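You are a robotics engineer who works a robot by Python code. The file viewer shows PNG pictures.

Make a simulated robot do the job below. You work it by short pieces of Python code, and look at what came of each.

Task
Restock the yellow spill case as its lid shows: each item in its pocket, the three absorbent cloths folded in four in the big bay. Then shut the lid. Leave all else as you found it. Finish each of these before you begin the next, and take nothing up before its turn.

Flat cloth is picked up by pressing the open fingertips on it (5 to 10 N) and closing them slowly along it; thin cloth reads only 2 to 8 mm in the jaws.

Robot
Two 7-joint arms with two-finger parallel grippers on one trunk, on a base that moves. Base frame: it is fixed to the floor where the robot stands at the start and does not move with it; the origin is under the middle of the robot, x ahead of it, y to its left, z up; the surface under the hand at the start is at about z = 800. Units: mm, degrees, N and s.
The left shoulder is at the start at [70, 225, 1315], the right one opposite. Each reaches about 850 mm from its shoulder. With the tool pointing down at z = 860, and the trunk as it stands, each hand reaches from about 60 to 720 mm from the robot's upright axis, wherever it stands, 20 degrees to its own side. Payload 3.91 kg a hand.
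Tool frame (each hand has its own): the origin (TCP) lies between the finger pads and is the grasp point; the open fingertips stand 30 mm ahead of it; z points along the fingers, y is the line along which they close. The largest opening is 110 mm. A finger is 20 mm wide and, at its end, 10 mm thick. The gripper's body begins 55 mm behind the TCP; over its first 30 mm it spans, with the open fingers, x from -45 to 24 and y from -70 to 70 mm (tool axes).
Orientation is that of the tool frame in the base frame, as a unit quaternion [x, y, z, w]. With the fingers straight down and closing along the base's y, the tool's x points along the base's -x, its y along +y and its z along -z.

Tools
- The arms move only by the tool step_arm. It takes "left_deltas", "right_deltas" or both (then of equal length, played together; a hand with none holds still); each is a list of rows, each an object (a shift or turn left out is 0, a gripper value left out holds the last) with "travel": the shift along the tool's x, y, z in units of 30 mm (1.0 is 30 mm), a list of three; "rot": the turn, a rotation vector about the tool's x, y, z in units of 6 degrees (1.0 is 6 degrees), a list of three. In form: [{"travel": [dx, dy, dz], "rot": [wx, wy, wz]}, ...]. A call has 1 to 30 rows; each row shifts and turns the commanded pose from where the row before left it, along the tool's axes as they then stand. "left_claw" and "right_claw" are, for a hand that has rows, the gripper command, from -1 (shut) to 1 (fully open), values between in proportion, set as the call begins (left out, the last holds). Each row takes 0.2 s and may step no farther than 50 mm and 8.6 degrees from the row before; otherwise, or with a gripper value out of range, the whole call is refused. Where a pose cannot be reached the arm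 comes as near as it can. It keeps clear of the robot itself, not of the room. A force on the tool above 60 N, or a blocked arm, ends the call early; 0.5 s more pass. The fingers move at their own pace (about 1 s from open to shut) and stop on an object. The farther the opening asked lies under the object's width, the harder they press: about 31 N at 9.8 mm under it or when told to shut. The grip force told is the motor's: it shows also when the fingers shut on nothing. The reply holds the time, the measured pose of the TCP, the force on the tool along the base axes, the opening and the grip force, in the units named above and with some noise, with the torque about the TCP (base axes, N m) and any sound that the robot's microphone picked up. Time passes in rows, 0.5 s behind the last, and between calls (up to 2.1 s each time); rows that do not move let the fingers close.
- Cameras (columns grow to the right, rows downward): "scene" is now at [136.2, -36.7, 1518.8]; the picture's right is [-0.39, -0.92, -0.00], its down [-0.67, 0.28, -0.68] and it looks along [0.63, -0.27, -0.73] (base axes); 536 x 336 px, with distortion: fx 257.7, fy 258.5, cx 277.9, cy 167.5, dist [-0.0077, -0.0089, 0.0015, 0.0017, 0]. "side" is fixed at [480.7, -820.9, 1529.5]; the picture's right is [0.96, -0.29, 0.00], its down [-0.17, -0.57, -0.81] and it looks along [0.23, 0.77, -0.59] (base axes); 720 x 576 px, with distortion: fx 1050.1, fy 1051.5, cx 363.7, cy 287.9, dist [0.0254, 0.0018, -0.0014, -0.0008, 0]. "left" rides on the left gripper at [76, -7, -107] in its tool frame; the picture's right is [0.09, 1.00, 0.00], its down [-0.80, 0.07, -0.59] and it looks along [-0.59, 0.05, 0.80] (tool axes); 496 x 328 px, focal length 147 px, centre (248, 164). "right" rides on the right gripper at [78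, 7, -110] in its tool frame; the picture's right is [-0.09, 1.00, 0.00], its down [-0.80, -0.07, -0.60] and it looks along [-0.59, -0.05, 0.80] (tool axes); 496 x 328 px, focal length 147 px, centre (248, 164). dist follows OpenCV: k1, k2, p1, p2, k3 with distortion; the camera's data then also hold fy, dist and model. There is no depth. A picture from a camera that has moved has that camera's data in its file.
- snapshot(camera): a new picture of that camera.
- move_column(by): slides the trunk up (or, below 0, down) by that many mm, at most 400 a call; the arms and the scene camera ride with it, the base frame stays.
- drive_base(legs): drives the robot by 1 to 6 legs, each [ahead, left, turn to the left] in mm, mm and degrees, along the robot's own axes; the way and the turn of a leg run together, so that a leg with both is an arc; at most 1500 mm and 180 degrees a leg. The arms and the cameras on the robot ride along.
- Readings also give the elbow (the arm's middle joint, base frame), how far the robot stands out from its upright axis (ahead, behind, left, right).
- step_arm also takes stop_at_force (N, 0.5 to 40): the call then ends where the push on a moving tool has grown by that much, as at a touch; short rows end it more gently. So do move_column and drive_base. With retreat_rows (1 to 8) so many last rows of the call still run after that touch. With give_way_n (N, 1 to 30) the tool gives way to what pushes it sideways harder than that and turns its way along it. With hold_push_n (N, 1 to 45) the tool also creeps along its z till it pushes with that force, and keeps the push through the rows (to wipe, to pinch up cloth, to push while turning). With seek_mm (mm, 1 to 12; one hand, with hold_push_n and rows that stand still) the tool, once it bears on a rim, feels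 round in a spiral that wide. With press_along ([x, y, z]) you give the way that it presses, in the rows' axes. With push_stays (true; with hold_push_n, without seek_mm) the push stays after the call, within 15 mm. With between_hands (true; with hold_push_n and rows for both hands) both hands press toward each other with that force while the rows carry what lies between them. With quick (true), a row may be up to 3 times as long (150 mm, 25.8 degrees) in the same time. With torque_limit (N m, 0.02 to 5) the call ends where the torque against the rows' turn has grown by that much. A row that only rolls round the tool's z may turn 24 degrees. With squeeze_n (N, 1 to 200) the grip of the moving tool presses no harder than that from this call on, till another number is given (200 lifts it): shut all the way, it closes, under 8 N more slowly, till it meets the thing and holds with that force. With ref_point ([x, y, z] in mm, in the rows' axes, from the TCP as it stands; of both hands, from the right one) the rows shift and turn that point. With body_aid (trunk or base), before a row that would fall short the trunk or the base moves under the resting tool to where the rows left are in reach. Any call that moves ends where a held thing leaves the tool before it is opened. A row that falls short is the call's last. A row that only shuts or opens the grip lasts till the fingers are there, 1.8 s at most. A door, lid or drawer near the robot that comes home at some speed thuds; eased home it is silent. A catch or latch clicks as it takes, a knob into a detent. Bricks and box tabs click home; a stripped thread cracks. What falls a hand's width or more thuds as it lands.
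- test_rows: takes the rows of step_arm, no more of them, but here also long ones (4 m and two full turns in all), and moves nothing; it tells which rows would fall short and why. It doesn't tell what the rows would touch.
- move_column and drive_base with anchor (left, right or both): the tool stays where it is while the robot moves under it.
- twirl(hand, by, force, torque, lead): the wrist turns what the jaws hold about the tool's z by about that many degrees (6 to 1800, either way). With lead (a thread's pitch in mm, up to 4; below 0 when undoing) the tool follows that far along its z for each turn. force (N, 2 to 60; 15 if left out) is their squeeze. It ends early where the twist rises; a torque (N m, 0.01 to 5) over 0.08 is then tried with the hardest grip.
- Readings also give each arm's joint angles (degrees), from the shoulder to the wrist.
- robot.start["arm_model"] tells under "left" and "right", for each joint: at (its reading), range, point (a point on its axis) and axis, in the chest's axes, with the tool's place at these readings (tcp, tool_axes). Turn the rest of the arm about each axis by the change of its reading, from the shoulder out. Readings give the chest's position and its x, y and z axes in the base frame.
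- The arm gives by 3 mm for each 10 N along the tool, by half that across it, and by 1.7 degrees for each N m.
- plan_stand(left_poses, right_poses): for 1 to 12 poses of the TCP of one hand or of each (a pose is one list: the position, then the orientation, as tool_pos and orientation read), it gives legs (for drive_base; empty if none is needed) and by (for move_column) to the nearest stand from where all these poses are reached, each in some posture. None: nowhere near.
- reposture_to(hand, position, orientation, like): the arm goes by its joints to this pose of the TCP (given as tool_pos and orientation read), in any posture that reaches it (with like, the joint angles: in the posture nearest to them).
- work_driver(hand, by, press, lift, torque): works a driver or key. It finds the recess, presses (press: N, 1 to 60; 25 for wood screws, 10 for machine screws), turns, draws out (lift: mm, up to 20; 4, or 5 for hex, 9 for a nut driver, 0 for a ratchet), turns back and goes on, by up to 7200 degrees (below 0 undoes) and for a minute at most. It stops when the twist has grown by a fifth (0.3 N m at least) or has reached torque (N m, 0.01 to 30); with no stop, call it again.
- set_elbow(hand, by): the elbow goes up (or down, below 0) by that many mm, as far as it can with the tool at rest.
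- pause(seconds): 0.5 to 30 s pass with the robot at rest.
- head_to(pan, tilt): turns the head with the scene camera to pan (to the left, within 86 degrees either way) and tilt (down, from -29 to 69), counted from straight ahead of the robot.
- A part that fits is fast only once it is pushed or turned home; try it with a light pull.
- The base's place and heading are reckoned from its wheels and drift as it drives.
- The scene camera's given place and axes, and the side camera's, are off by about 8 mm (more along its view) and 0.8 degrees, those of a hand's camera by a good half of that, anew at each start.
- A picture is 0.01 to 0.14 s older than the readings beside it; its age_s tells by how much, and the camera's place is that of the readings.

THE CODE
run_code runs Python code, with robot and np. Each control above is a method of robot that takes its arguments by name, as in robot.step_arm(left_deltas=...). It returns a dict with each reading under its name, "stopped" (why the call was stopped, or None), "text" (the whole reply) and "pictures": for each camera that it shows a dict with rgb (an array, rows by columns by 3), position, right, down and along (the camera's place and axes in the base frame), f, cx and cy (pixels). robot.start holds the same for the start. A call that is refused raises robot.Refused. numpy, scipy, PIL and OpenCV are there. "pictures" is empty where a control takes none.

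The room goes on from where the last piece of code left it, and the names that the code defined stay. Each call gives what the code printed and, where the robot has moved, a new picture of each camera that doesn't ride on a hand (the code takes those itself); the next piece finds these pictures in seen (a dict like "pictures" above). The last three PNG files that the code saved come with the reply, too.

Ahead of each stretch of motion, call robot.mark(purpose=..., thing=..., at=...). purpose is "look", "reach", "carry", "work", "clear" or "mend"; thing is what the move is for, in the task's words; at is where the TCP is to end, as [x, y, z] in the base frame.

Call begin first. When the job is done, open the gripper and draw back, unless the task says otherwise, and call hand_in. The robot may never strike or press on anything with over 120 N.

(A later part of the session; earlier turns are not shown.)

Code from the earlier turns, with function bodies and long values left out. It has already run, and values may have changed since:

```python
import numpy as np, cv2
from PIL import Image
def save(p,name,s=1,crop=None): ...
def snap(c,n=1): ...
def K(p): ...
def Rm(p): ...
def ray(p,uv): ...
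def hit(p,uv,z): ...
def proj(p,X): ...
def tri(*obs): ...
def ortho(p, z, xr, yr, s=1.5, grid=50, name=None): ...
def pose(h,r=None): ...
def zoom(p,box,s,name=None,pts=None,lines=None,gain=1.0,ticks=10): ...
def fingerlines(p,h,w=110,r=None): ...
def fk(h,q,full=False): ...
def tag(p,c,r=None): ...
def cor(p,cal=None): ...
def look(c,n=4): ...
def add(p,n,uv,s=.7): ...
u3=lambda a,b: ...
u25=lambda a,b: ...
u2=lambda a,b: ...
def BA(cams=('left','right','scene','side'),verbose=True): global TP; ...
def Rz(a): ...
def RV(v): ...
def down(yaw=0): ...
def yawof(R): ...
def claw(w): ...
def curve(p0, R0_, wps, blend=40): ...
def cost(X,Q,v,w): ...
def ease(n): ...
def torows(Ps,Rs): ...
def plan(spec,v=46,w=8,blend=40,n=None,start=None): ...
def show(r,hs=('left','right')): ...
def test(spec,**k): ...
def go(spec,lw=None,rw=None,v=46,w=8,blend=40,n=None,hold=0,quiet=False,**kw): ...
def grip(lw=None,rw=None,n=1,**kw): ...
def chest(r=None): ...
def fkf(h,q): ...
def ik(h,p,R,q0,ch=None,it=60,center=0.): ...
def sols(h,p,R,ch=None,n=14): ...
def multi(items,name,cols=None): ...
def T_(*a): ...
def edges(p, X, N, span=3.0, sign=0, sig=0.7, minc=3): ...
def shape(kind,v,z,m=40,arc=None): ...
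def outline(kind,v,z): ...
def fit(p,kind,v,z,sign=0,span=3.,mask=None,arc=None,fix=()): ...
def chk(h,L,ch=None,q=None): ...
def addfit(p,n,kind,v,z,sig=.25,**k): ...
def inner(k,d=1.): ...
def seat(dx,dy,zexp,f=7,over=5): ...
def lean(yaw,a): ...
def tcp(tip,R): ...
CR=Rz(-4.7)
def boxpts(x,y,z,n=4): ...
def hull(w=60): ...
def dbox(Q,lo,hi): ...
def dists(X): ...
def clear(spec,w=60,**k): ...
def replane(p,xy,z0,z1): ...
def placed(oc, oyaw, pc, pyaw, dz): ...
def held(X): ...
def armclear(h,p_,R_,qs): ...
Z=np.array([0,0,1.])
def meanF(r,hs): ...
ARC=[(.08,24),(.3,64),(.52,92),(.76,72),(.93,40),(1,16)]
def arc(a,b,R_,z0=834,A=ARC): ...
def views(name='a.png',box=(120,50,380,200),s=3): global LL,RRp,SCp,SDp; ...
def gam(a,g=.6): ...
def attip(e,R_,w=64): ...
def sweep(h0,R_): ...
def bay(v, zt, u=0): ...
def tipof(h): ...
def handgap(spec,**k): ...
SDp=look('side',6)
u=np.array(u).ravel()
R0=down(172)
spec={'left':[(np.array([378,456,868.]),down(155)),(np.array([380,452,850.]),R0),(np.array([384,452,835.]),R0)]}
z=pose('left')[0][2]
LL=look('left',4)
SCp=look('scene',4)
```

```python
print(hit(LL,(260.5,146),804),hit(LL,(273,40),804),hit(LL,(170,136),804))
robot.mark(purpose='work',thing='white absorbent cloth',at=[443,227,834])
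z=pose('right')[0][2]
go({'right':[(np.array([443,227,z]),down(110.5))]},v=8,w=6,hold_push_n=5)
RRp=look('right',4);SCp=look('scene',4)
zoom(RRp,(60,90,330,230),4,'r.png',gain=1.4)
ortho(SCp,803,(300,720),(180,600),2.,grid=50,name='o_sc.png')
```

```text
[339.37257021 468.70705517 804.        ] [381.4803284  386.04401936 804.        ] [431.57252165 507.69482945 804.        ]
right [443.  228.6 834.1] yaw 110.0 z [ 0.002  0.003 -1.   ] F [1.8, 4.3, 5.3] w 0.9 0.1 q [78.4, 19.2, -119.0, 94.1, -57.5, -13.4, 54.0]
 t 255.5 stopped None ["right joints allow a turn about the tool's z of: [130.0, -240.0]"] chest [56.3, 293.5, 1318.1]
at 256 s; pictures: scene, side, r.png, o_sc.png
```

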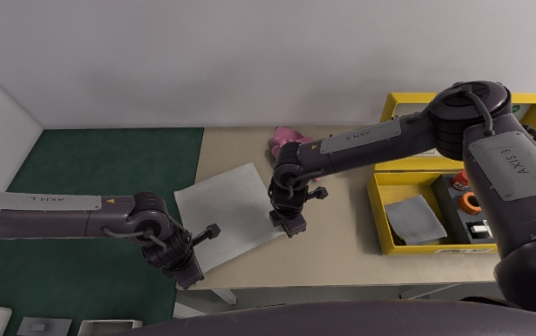

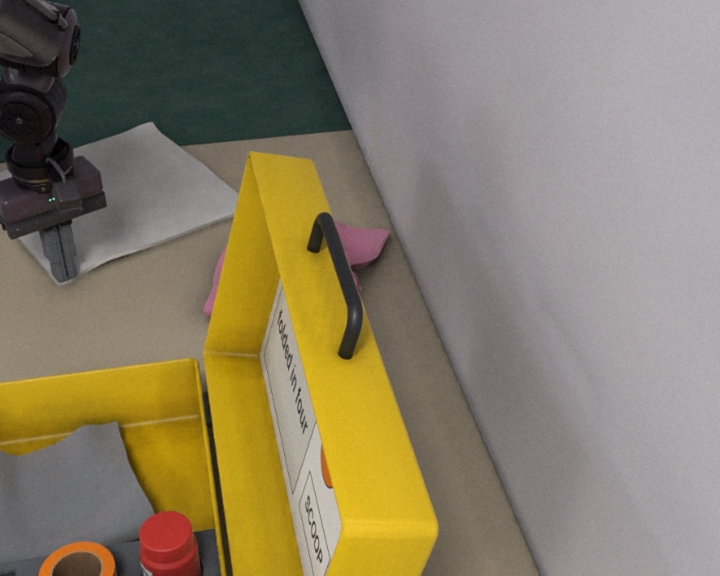

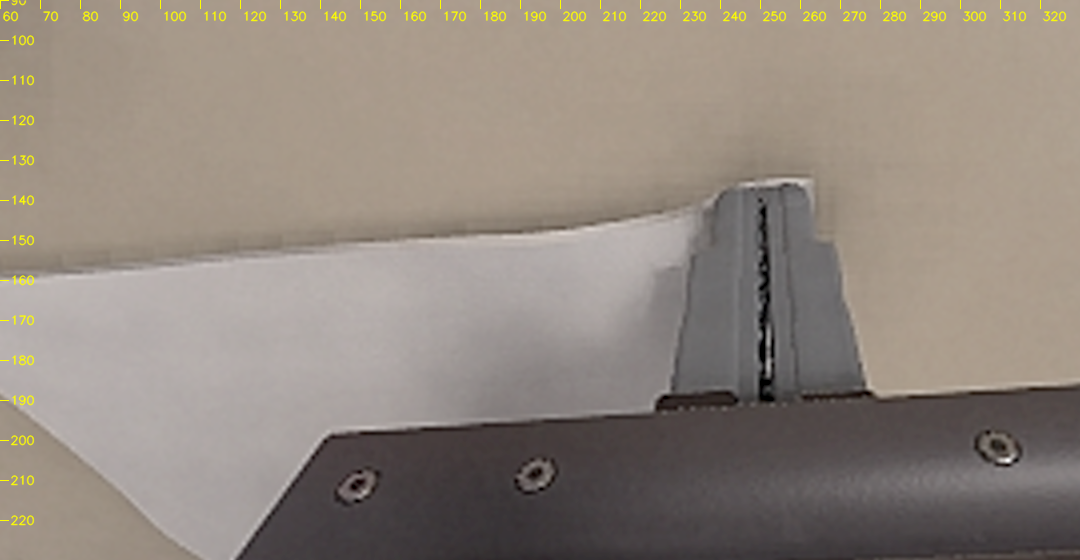

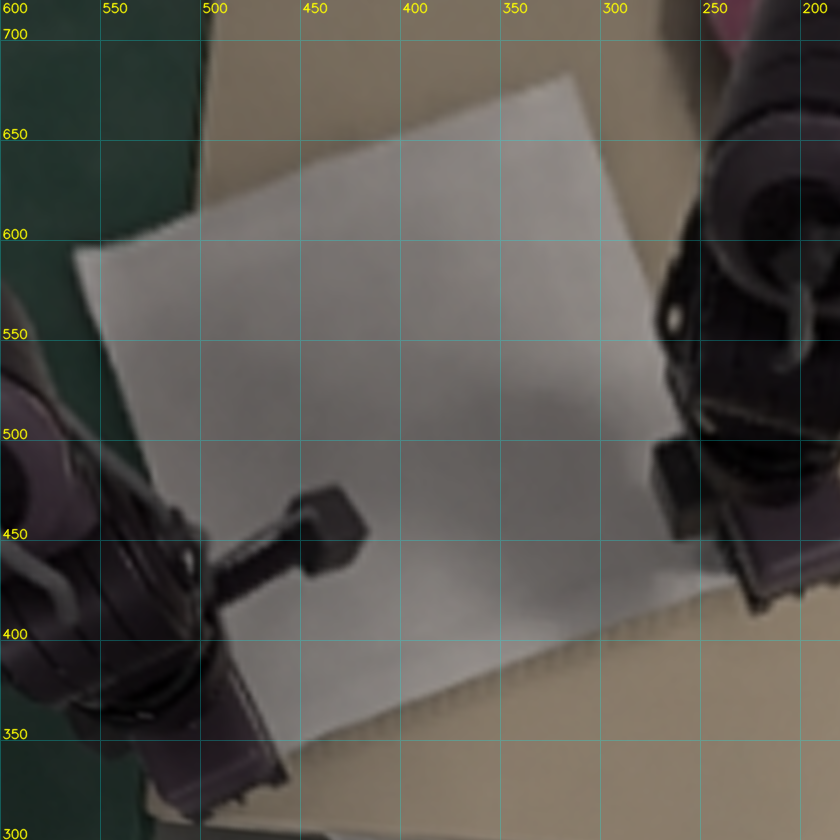

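```python
W2=hit(RRp,(263,134.5),805);print(W2, hit(RRp,(70,158),804))
SDp=look('side',4)
print('W4',hit(SDp,(152,122.5),800), 'proj W3',proj(SDp,np.array([683,314,804.])))
W1=np.array([339.4,468.7,0]);W4=np.array([595,563.,0]);W3=np.array([683,314.,0]);W2=np.array([W2[0],W2[1],0])
th=21;e1=np.array([np.cos(np.radians(th)),np.sin(np.radians(th)),0]);e2=np.array([-e1[1],e1[0],0])
pl=(W1+W4)/2-30*e2+4*e1; pr=(W2+W3)/2+30*e2+4*e1
print(pl,pr,np.linalg.norm(pl-pr))
RW=down(111)
l0=pose('left')[0];r0=pose('right')[0]
s1={'left':[(l0+Z*16,RW),(l0*.5+(pl+Z*834)*.5+Z*34,RW)],'right':[(r0+Z*16,RW),(r0*.5+(pr+Z*834)*.5+Z*34,RW)]}
s2={'left':[(pl+Z*858,RW),(pl+Z*835,RW)],'right':[(pr+Z*858,RW),(pr+Z*835,RW)]}
full={h:s1[h]+s2[h] for h in s1}
test(full);print(handgap(full));print(clear(full,w=36))
```

```text
[436.02706715 212.74502769 805.        ] [632.75617639 293.76132296 804.        ]
W4 [587.72582132 580.51531595 800.        ] proj W3 [254.41806    205.28948247]
[481.68536019 489.276059     0.        ] [552.4968168  292.81339844   0.        ] 208.83447843466612
5 rows: every row is in reach
gap between hands [96. 94. 76. 59. 43. 43.]
None
left 5 rows; clearance {'lid': (430, 'cam', 5), 'case': (399, 'cam', 0), 'wall': (304, 'body', 5), 'bottles': (628, 'cam', 2)}
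right 5 rows; clearance {'lid': (193, 'cam', 0), 'case': (162, 'cam', 0), 'wall': (217, 'body', 5), 'bottles': (370, 'cam', 0)}
None
at 256 s; pictures: scene, side
```

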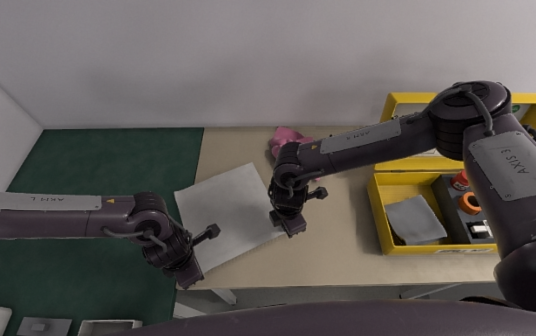

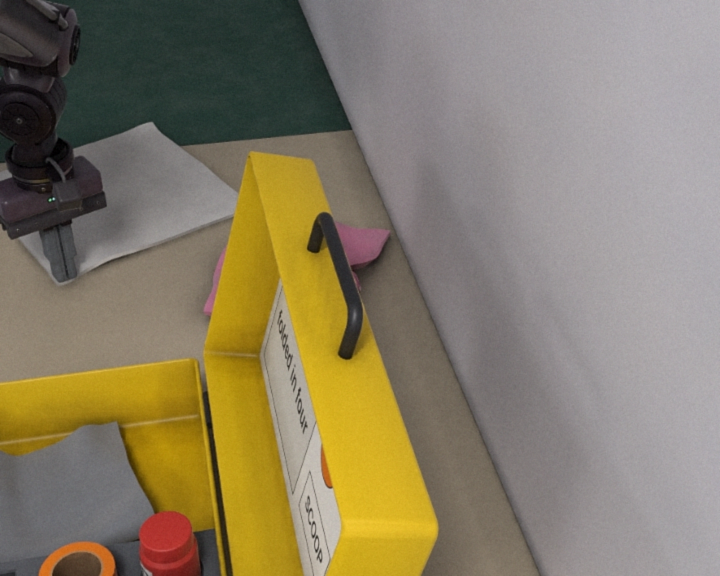

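```python
robot.mark(purpose='reach',thing='white absorbent cloth',at=list(pr+Z*835))
go(s1,v=36,blend=14,quiet=True)
go(s2,lw=36,rw=36,v=24,blend=14)
LL=look('left',3);RRp=look('right',3);SCp=look('scene',4)
Image.fromarray(np.hstack([zoom(LL,(100,60,400,220),2,gain=1.4,ticks=20),zoom(RRp,(100,60,400,220),2,gain=1.3,ticks=20)])).save('a.png')
ortho(SCp,803,(300,720),(180,600),2.,grid=50,name='o_sc.png')
```

```text
left [482.1 489.4 835.6] yaw 110.9 z [ 0.001 -0.003 -1.   ] F [-1.7, -1.0, 0.7] w 36.0 0.1 q [80.0, 38.6, -119.5, 94.3, -54.6, -10.5, -104.7]
right [552.8 293.2 834.9] yaw 111.0 z [ 0.001 -0.006 -1.   ] F [2.7, 2.1, 4.1] w 36.0 0.1 q [77.4, 0.0, -117.9, 59.7, -59.9, 2.1, 42.5]
 t 258.2 stopped None ["left joints allow a turn about the tool's z of: [80.0, -300.0]", "right joints allow a turn about the tool's z of: [220.0, -230.0]"] chest [57.2, 293.9, 1319.0]
at 258 s; pictures: scene, side, a.png, o_sc.png
```

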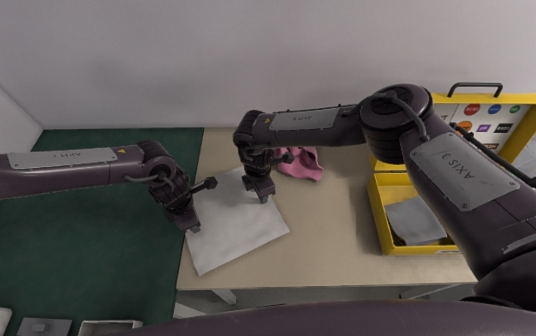

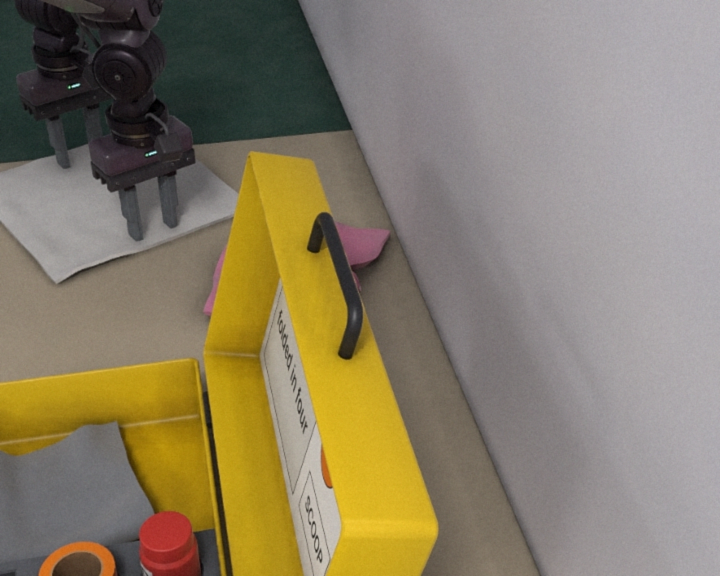

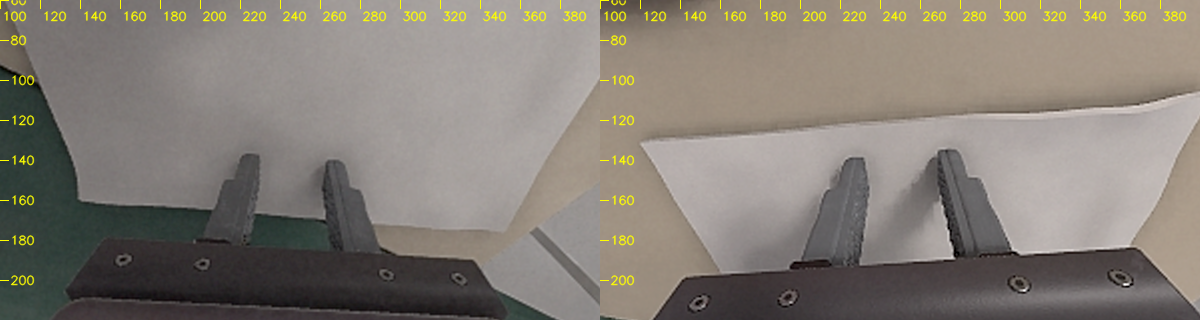

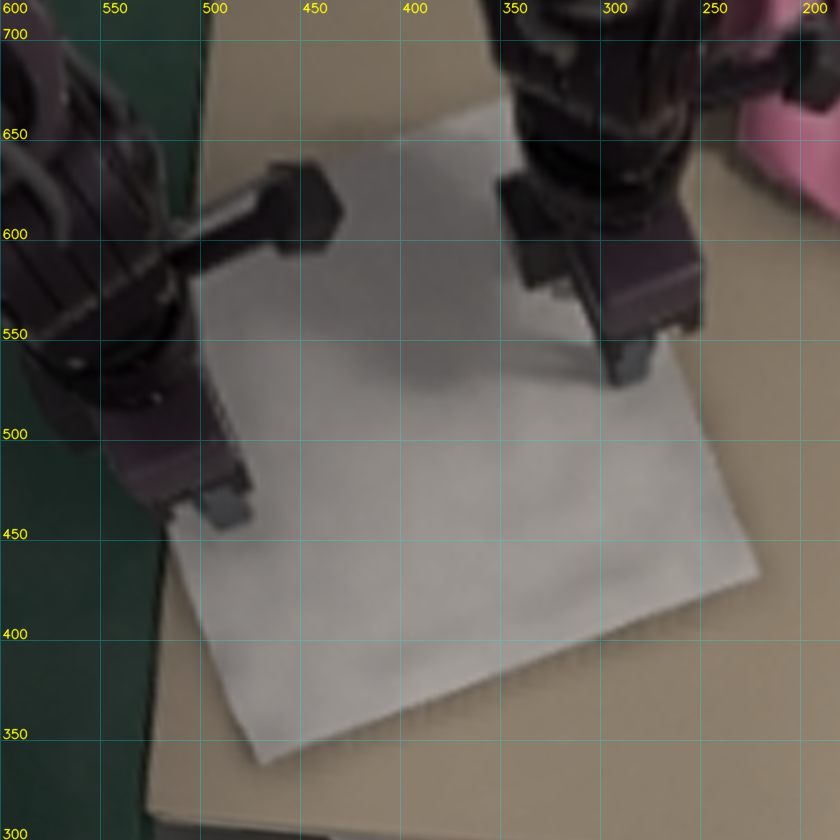

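```python
for h,p,uvs in (('left',LL,[(132,160.5),(344.5,176)]),('right',RRp,[(120.5,130.5),(399,106)])):
    t=pose(h)[0]
    print(h,[np.round([(hit(p,uv,804)-t)@e1,(hit(p,uv,804)-t)@e2],1) for uv in uvs])
robot.mark(purpose='work',thing='white absorbent cloth',at=list(pr+Z*834))
grip(lw=36,rw=36,n=4,hold_push_n=7,push_stays=True)
grip(lw=0,rw=0,n=6,hold_push_n=7,squeeze_n=25)
views(box=(150,80,350,190),s=3)
```

```text
left [array([139.8,  32.7]), array([-134.7,   35.5])]
right [array([125.2, -29.1]), array([-132.9,  -27.6])]
left [482.3 489.4 833.7] yaw 110.9 z [ 0.002 -0.001 -1.   ] F [-2.0, 0.6, 6.6] w 36.0 0.1 q [79.7, 38.4, -119.5, 93.8, -54.4, -10.5, -104.9]
right [553.  293.3 834.5] yaw 111.0 z [ 0.001 -0.006 -1.   ] F [2.0, 1.9, 6.0] w 36.0 0.1 q [77.3, -0.3, -117.9, 59.2, -59.9, 2.3, 42.4]
 t 259.1 stopped None ["left joints allow a turn about the tool's z of: [80.0, -300.0]", "right joints allow a turn about the tool's z of: [220.0, -230.0]"] chest [56.4, 293.7, 1319.0]
left [482.3 488.9 833.7] yaw 110.8 z [-0.002  0.001 -1.   ] F [-3.0, -1.4, 7.6] w 3.8 30.9 q [79.7, 38.1, -119.4, 93.6, -54.6, -10.4, -104.9]
right [552.4 293.2 834.6] yaw 111.0 z [ 0.003 -0.002 -1.   ] F [1.0, 1.5, 6.3] w 0.0 5.8 q [77.2, 0.1, -117.7, 59.6, -59.7, 1.9, 42.3]
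 t 265.3 stopped None ["left joints allow a turn about the tool's z of: [80.0, -300.0]", "right joints allow a turn about the tool's z of: [220.0, -230.0]"] chest [55.9, 293.4, 1318.9]
at 265 s; pictures: scene, side, a.png
```

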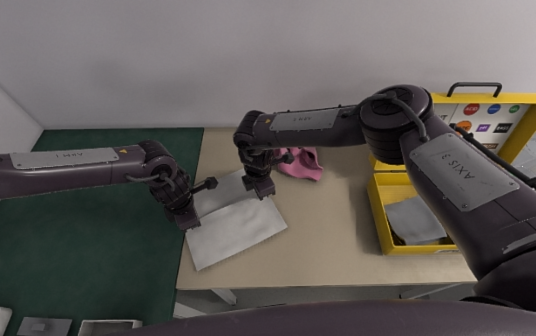

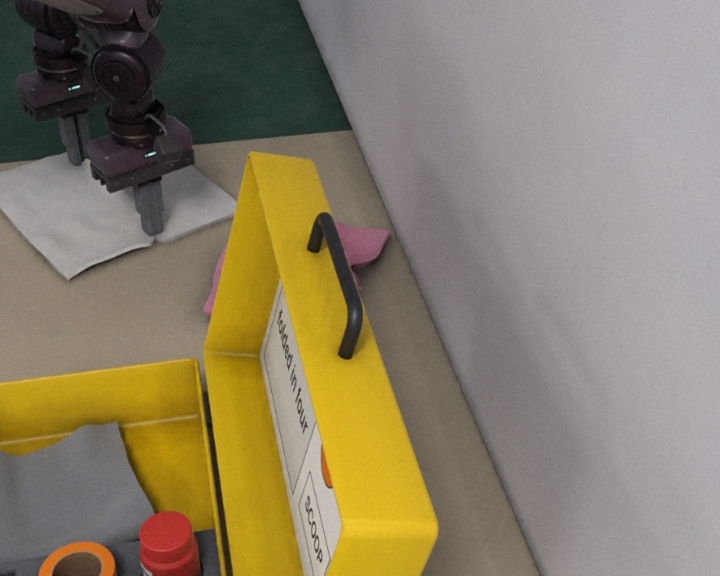

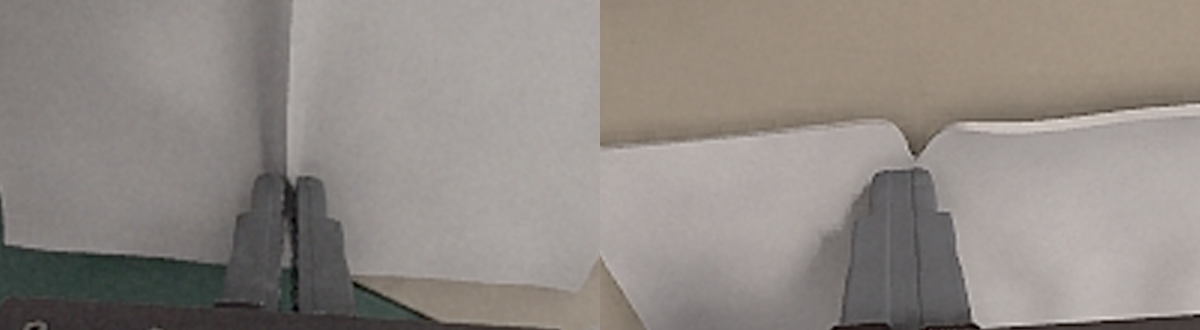

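```python
robot.mark(purpose='mend',thing='white absorbent cloth',at=list(pr+Z*834))
r0,RR0=pose('right')
go({'right':[(r0+Z*20,RW)]},v=20,quiet=True)
grip(rw=42,n=1)
views(box=(150,80,350,190),s=3)
zoom(SDp,(40,150,250,290),5,'s.png',gain=1.2)
```

```text
right [552.2 293.  853. ] yaw 111.0 z [-0.007 -0.003 -1.   ] F [1.3, -0.3, 0.5] w 41.8 0.1 q [79.2, 1.4, -116.1, 62.4, -61.9, 2.2, 43.2]
 t 267.2 stopped None ["right joints allow a turn about the tool's z of: [200.0, -240.0]"] chest [56.8, 293.4, 1318.9]
at 267 s; pictures: scene, side, a.png, s.png
```

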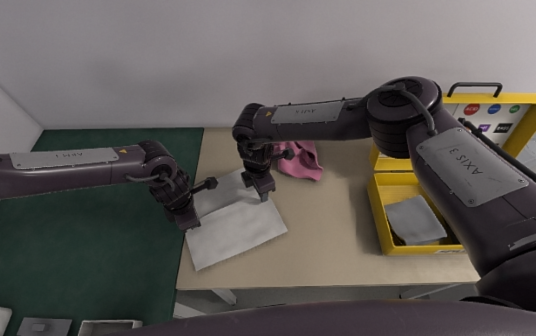

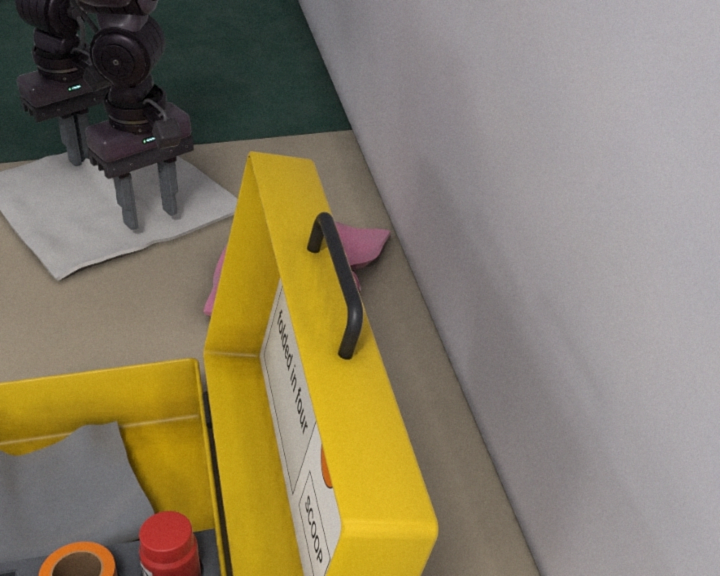

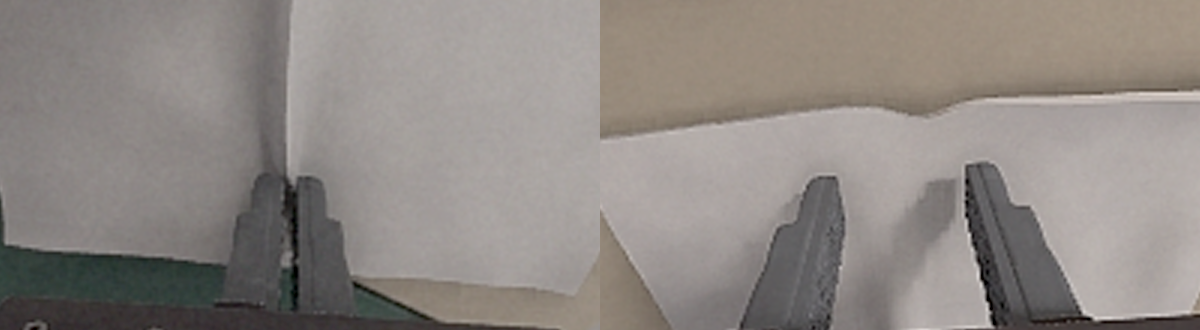

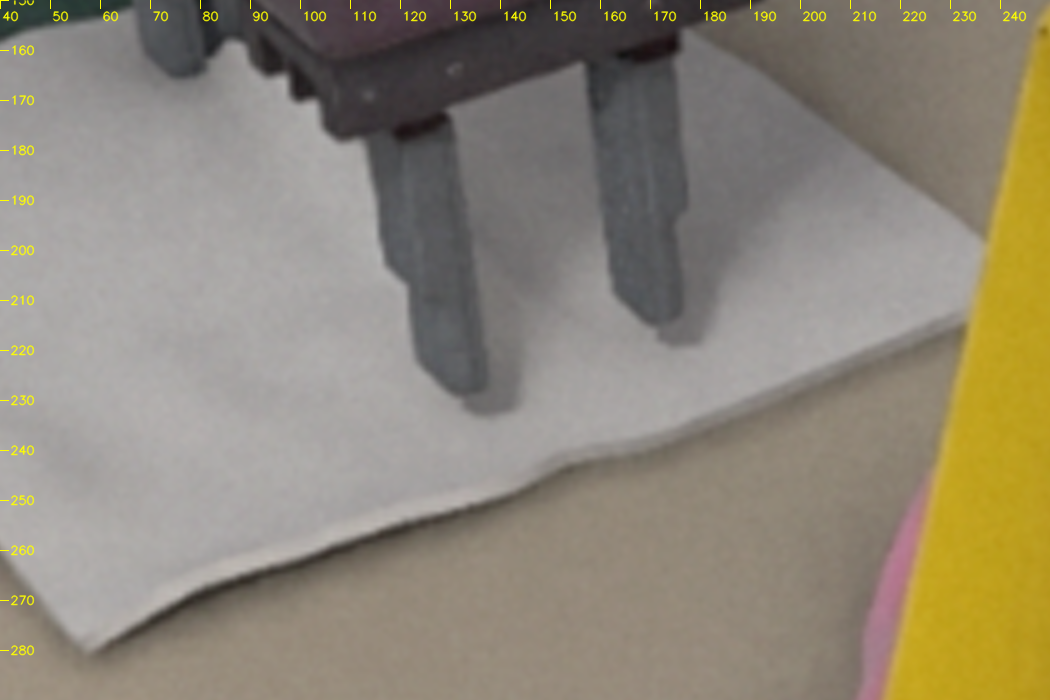

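```python
RRp=look('right',4)
zoom(RRp,(100,80,420,200),3.5,'r.png',gain=1.3,ticks=10)
```

```text
at 267 s; pictures: r.png
```

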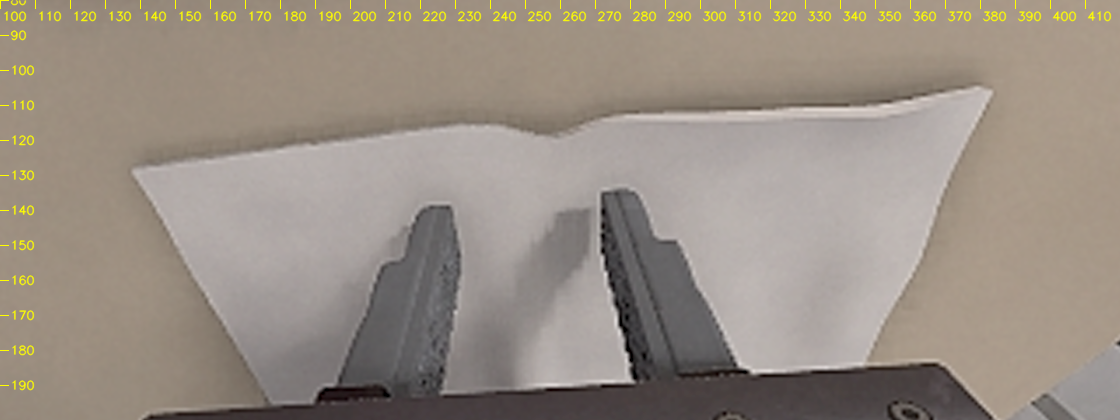

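```python
t=pose('right')[0]
o=[(hit(RRp,uv,804)-t)@e1 for uv in [(137.5,129),(383.5,106)]];print(o)
d=np.clip(np.mean(o)+3,-6,6);print(d)
tg=t+e1*d;tg[2]=835
go({'right':[(tg,RW)]},rw=46,v=16,quiet=True)
grip(rw=46,n=3,hold_push_n=8,push_stays=True)
grip(rw=0,n=6,hold_push_n=8,squeeze_n=25)
views(box=(150,80,350,190),s=3)
```

```text
[np.float64(121.99318779988764), np.float64(-135.60986167739472)]
-3.8083369387535413
right [549.  291.8 834.5] yaw 111.0 z [ 0.002  0.003 -1.   ] F [1.9, 0.1, 6.9] w 45.8 0.1 q [77.0, 1.2, -116.9, 61.2, -59.7, 0.9, 42.4]
 t 268.9 stopped None ["right joints allow a turn about the tool's z of: [230.0, -230.0]"] chest [56.3, 293.4, 1319.0]
right [548.2 292.5 834.2] yaw 111.1 z [ 0.006 -0.002 -1.   ] F [0.0, -0.7, 8.1] w 4.6 27.6 q [77.0, 0.9, -117.0, 61.0, -59.9, 0.6, 42.5]
 t 271.9 stopped None ["right joints allow a turn about the tool's z of: [230.0, -230.0]"] chest [55.7, 293.3, 1318.9]
at 272 s; pictures: scene, side, a.png
```

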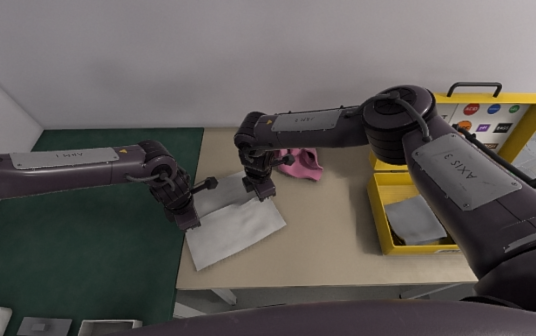

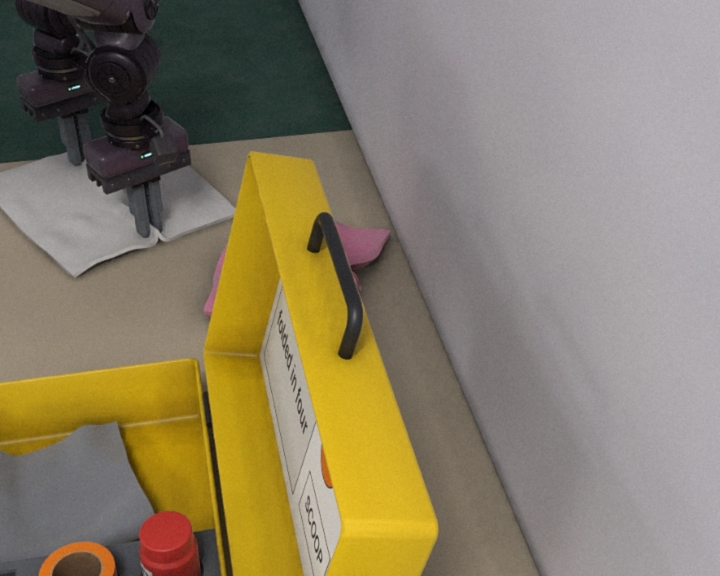

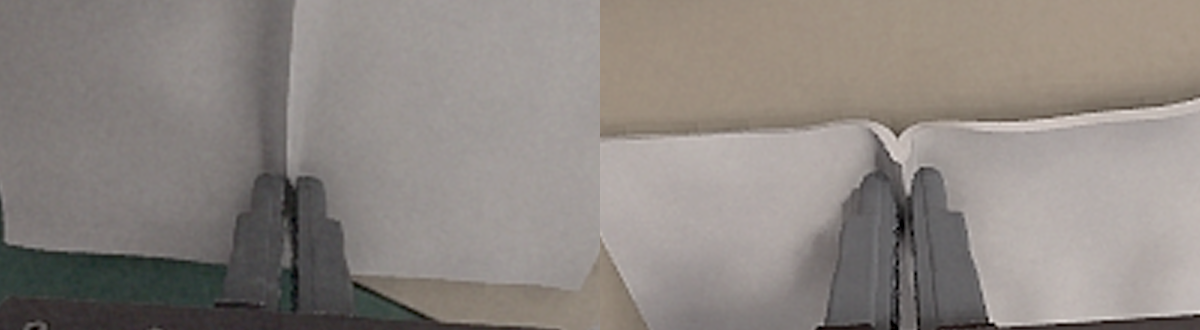

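```python
l0,RL0=pose('left');r0,RR0=pose('right')
m0=(l0+r0)/2;hv=(l0-r0)/2;hv[2]=0
th0=np.degrees(np.arctan2(hv[1],hv[0]))-90;print(th0,2*np.linalg.norm(hv))
HL=np.linalg.norm(hv)
def two(lst,HL):
    s={'left':[],'right':[]}
    for (x,y,z,th,dy) in lst:
        e=np.array([-np.sin(np.radians(th)),np.cos(np.radians(th)),0]);m=np.array([x,y,z],float)
        s['left'].append((m+e*HL,down(90+th+dy)));s['right'].append((m-e*HL,down(90+th+dy)))
    return s
spec=two([(m0[0],m0[1]-3,875,th0,2),(514,365,950,14,1),(520,305,982,4,0),(528,250,982,-4.7,0)],HL)
lay=two([(528,250,982,-4.7,0),(505,252,952,-4.7,0),(470,255,930,-4.7,0),(425,258,888,-4.7,0),(392,261,846,-4.7,0)],HL)
full={h:spec[h]+lay[h] for h in spec}
test(full);handgap(full);clear(full,w=5)
robot.mark(purpose='work',thing='white absorbent cloth',at=list(spec['right'][-1][0]))
go(spec,v=32,w=6,blend=40)
views(box=(100,20,400,200),s=2)
zoom(SDp,(0,80,260,340),4,'s.png',gain=1.2)
```

```text
18.5486481292796 207.1612174129125
11 rows: every row is in reach
gap between hands [41. 42. 41. 40. 38. 39. 41. 41. 41. 42. 42. 42.]
left 11 rows; clearance {'lid': (299, 'cam', 6), 'case': (293, 'cam', 11), 'wall': (244, 'body', 6), 'bottles': (509, 'cam', 9)}
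right 11 rows; clearance {'lid': (120, 'cam', 6), 'case': (104, 'cam', 11), 'wall': (221, 'body', 1), 'bottles': (308, 'cam', 9)}
left [536.2 353.9 980.4] yaw 85.7 z [-0.001 -0.001 -1.   ] F [-2.8, 0.0, -0.8] w 2.9 29.3 q [94.3, 19.3, -109.5, 89.9, -71.8, 3.9, -113.9]
right [521.2 145.2 978.8] yaw 85.5 z [-0.003  0.003 -1.   ] F [1.0, 3.4, -1.7] w 4.3 27.1 q [94.2, 35.3, -109.5, 99.7, -72.5, 0.5, 68.5]
 t 274.9 stopped None ["left joints allow a turn about the tool's z of: [80.0, -290.0]", "right joints allow a turn about the tool's z of: [100.0, -250.0]"] chest [58.0, 292.0, 1319.2]
at 279 s; pictures: scene, side, a.png, s.png
```

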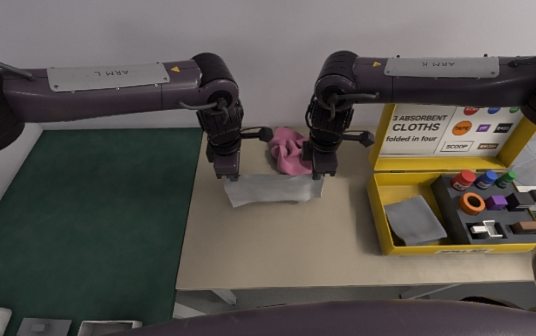

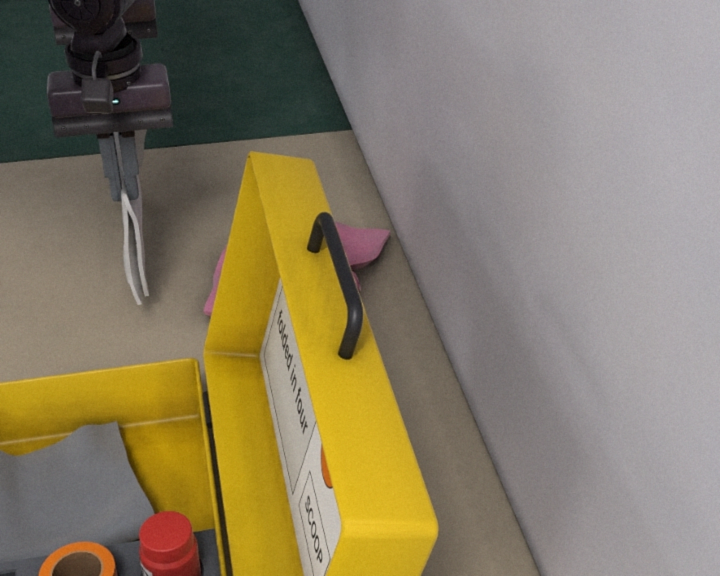

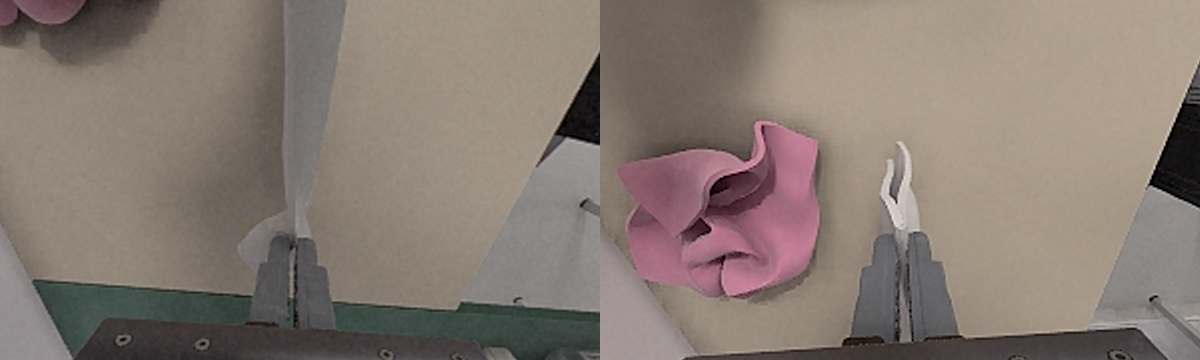

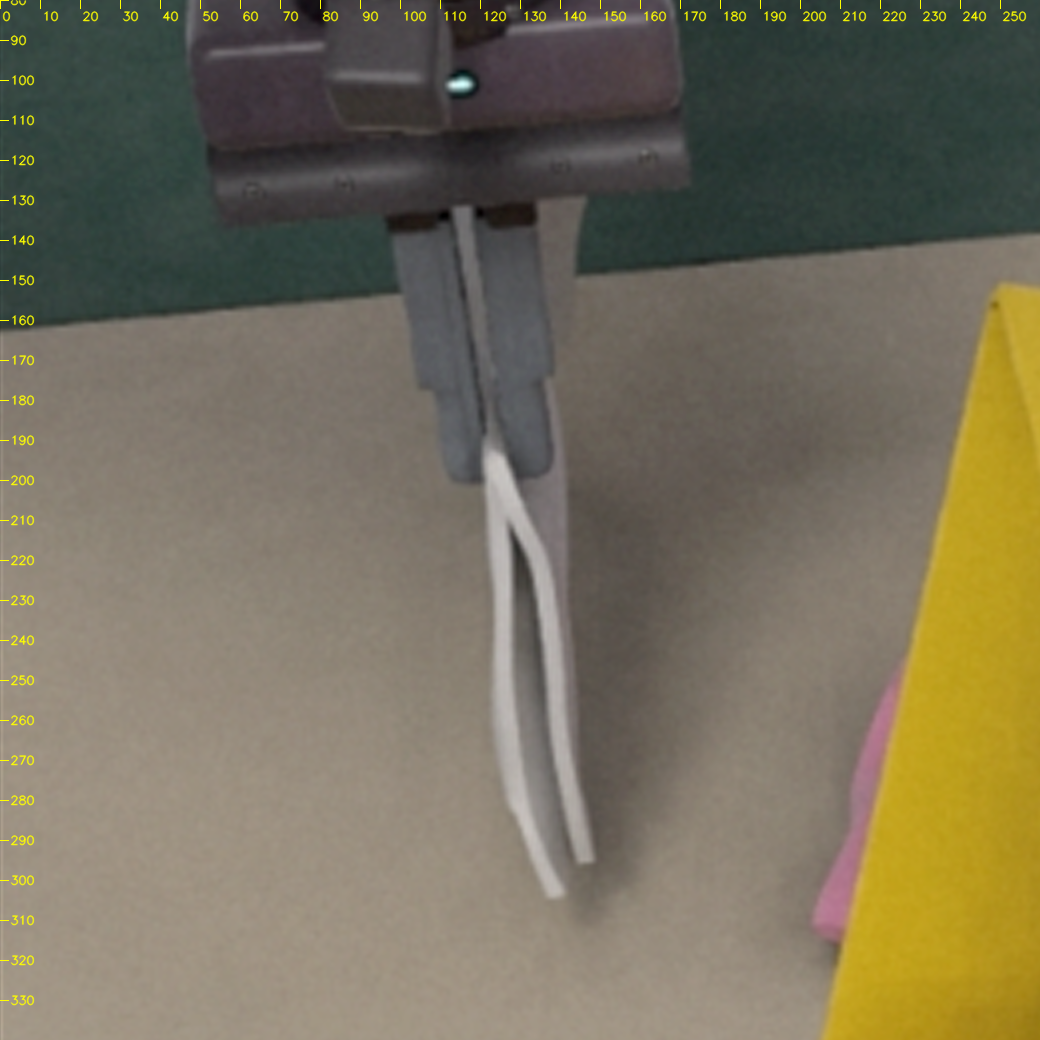

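```python
PKR=look('right',10);PKL=look('left',10);PKS=look('scene',10);PKD=look('side',8)
print(T_((SDp,(138,303.5)),(RRp,(100+(901-600)/2,20+142/2))))
lay=two([(505,252,956,-4.7,0),(470,255,934,-4.7,0),(425,258,890,-4.7,0),(392,261,846,-4.7,0)],HL)
robot.mark(purpose='work',thing='white absorbent cloth',at=list(lay['right'][-1][0]))
go(lay,v=22,w=6,blend=30)
views(box=(100,20,400,200),s=2)
zoom(SDp,(0,140,220,360),4,'s.png',gain=1.2)
ortho(SCp,808,(300,620),(80,440),2.4,grid=50,name='o_sc.png')
```

```text
[515.1 116.6 827.5] 0.1
[515.1 116.6 827.5]
left [400.4 365.1 846.1] yaw 85.3 z [ 0.008 -0.003 -1.   ] F [-1.4, -1.3, 2.8] w 2.9 29.7 q [79.3, 22.0, -120.2, 104.0, -58.4, -18.3, -105.1]
right [383.2 158.3 846.3] yaw 85.2 z [-0.004  0.002 -1.   ] F [1.3, 2.0, 3.3] w 4.3 26.7 q [77.8, 35.4, -120.1, 111.0, -57.6, -22.0, 76.8]
 t 286.6 stopped None ["left joints allow a turn about the tool's z of: [80.0, -290.0]", "right joints allow a turn about the tool's z of: [100.0, -260.0]"] chest [56.6, 292.0, 1319.3]
at 287 s; pictures: scene, side, a.png, s.png, o_sc.png
```

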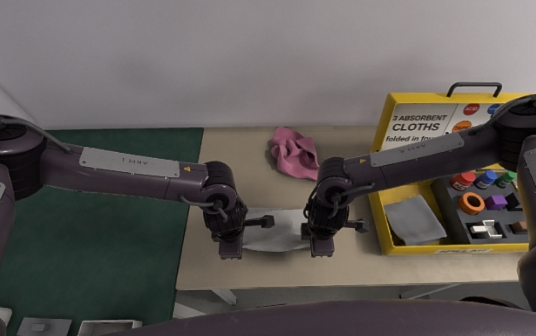

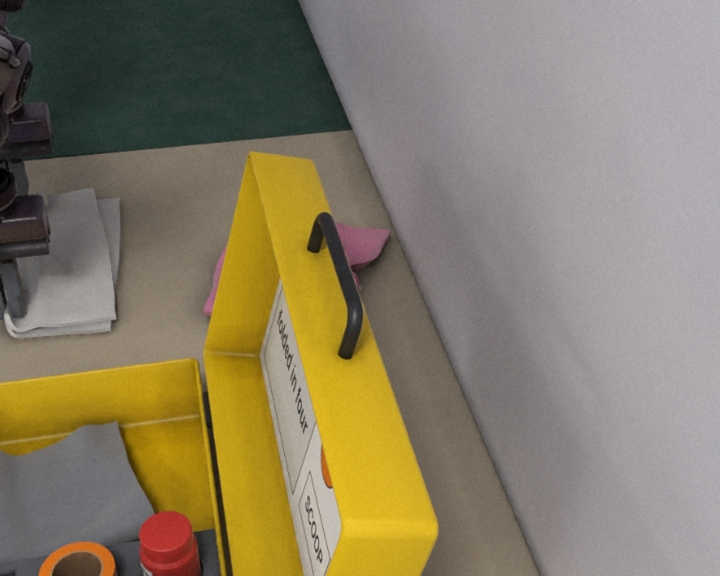

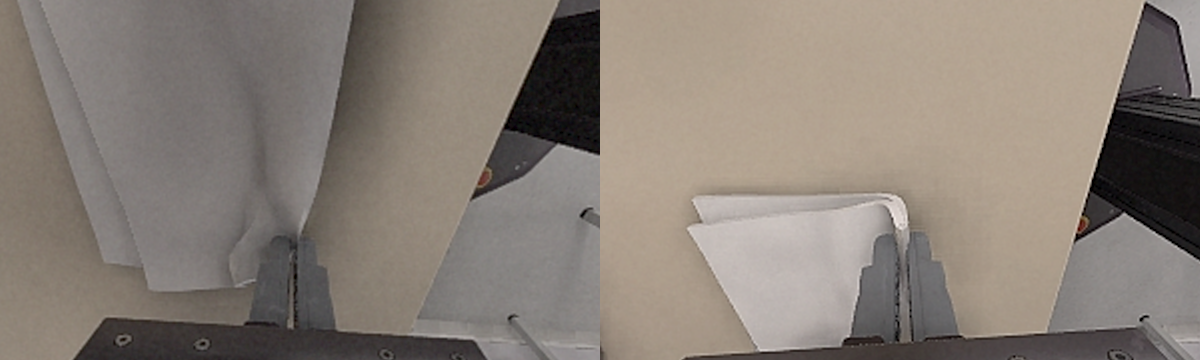

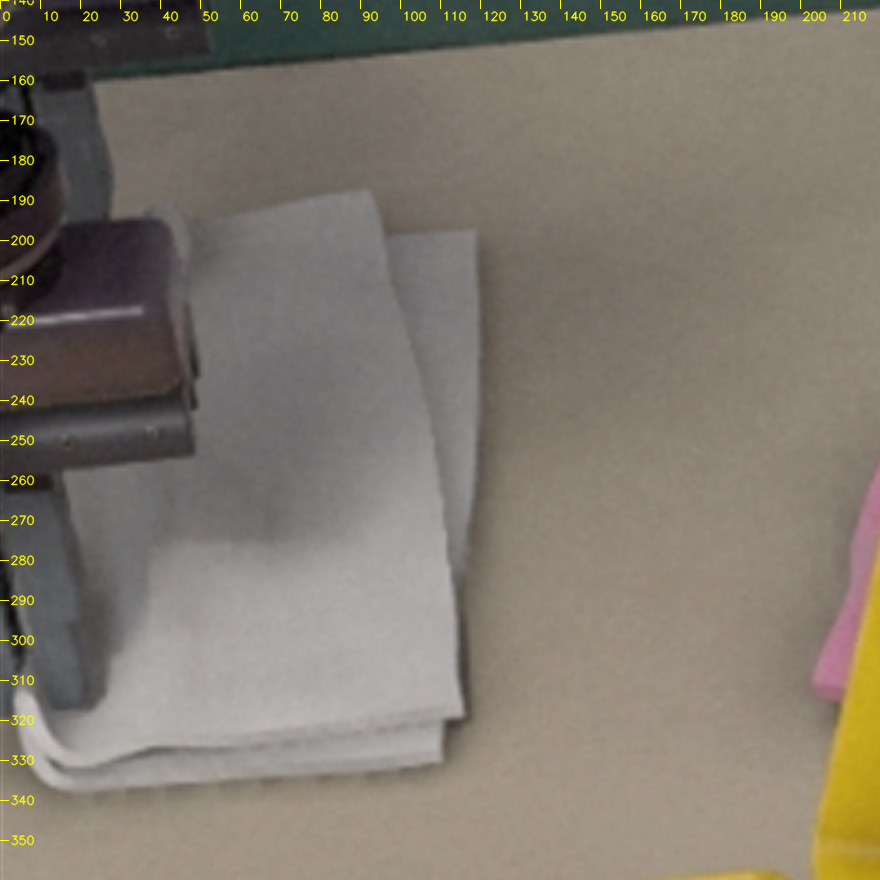

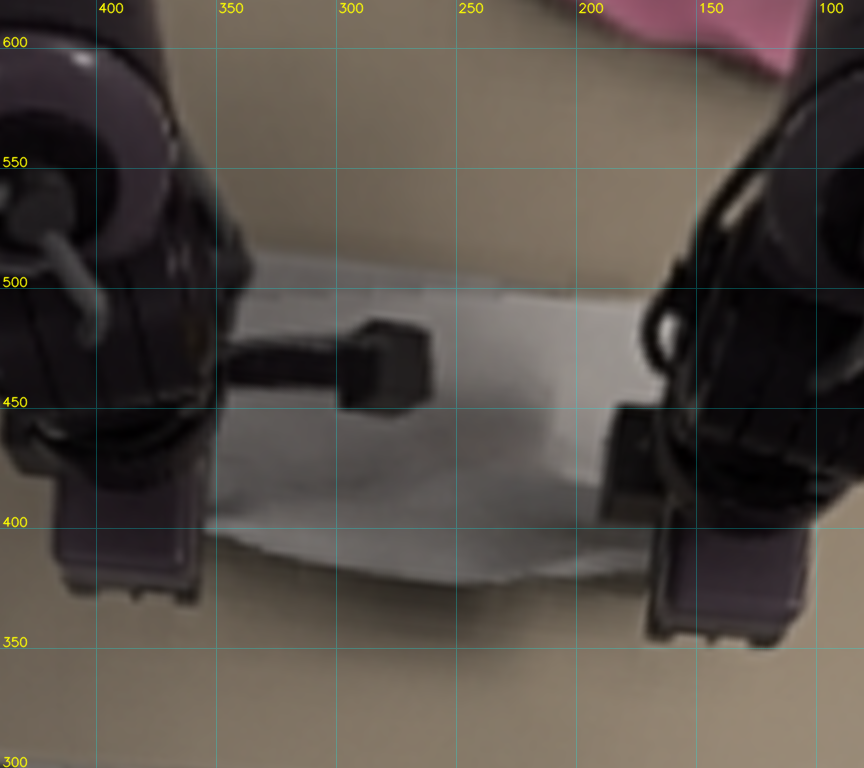

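```python
l0,RL0=pose('left');r0,RR0=pose('right')
f=CR@np.array([-1.,0,0])
R85=down(85.3)
robot.mark(purpose='clear',thing='white absorbent cloth',at=[425,190,935])
go({'left':[(l0+f*8+Z*2,R85)],'right':[(r0+f*8+Z*2,R85)]},lw=30,rw=30,n=3,quiet=True)
spec={'left':[(l0+f*26+Z*10,R85),(l0+f*36+Z*34,R85),(np.array([385,430,920.]),R85),(np.array([420,480,940.]),down(90))],
      'right':[(r0+f*26+Z*10,R85),(r0+f*36+Z*34,R85),(np.array([380,170,915.]),down(60)),(np.array([425,190,935.]),down(25))]}
test(spec);handgap(spec)
go(spec,v=30,blend=14)
views(box=(60,0,440,200),s=1.6)
zoom(SDp,(0,140,220,360),4,'s.png',gain=1.2)
ortho(SCp,808,(300,620),(80,440),2.4,grid=50,name='o_sc.png')
```

```text
10 rows: every row is in reach
gap between hands [43. 49. 46. 45. 47. 54. 61. 70. 80. 90. 96.]
left [420.6 479.8 941. ] yaw 89.7 z [-0.003  0.    -1.   ] F [-1.6, -2.9, -1.6] w 29.9 0.1 q [95.0, 47.2, -119.8, 119.7, -65.3, -9.7, -110.9]
right [424.8 190.9 935. ] yaw 25.2 z [-0.002 -0.002 -1.   ] F [0.2, 3.5, 1.8] w 30.2 0.1 q [85.6, 32.5, -108.9, 113.1, -71.8, -11.8, 144.3]
 t 290.4 stopped None ["left joints allow a turn about the tool's z of: [70.0, -290.0]", "right joints allow a turn about the tool's z of: [30.0, -330.0]"] chest [56.9, 292.9, 1318.2]
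at 290 s; pictures: scene, side, a.png, s.png, o_sc.png
```

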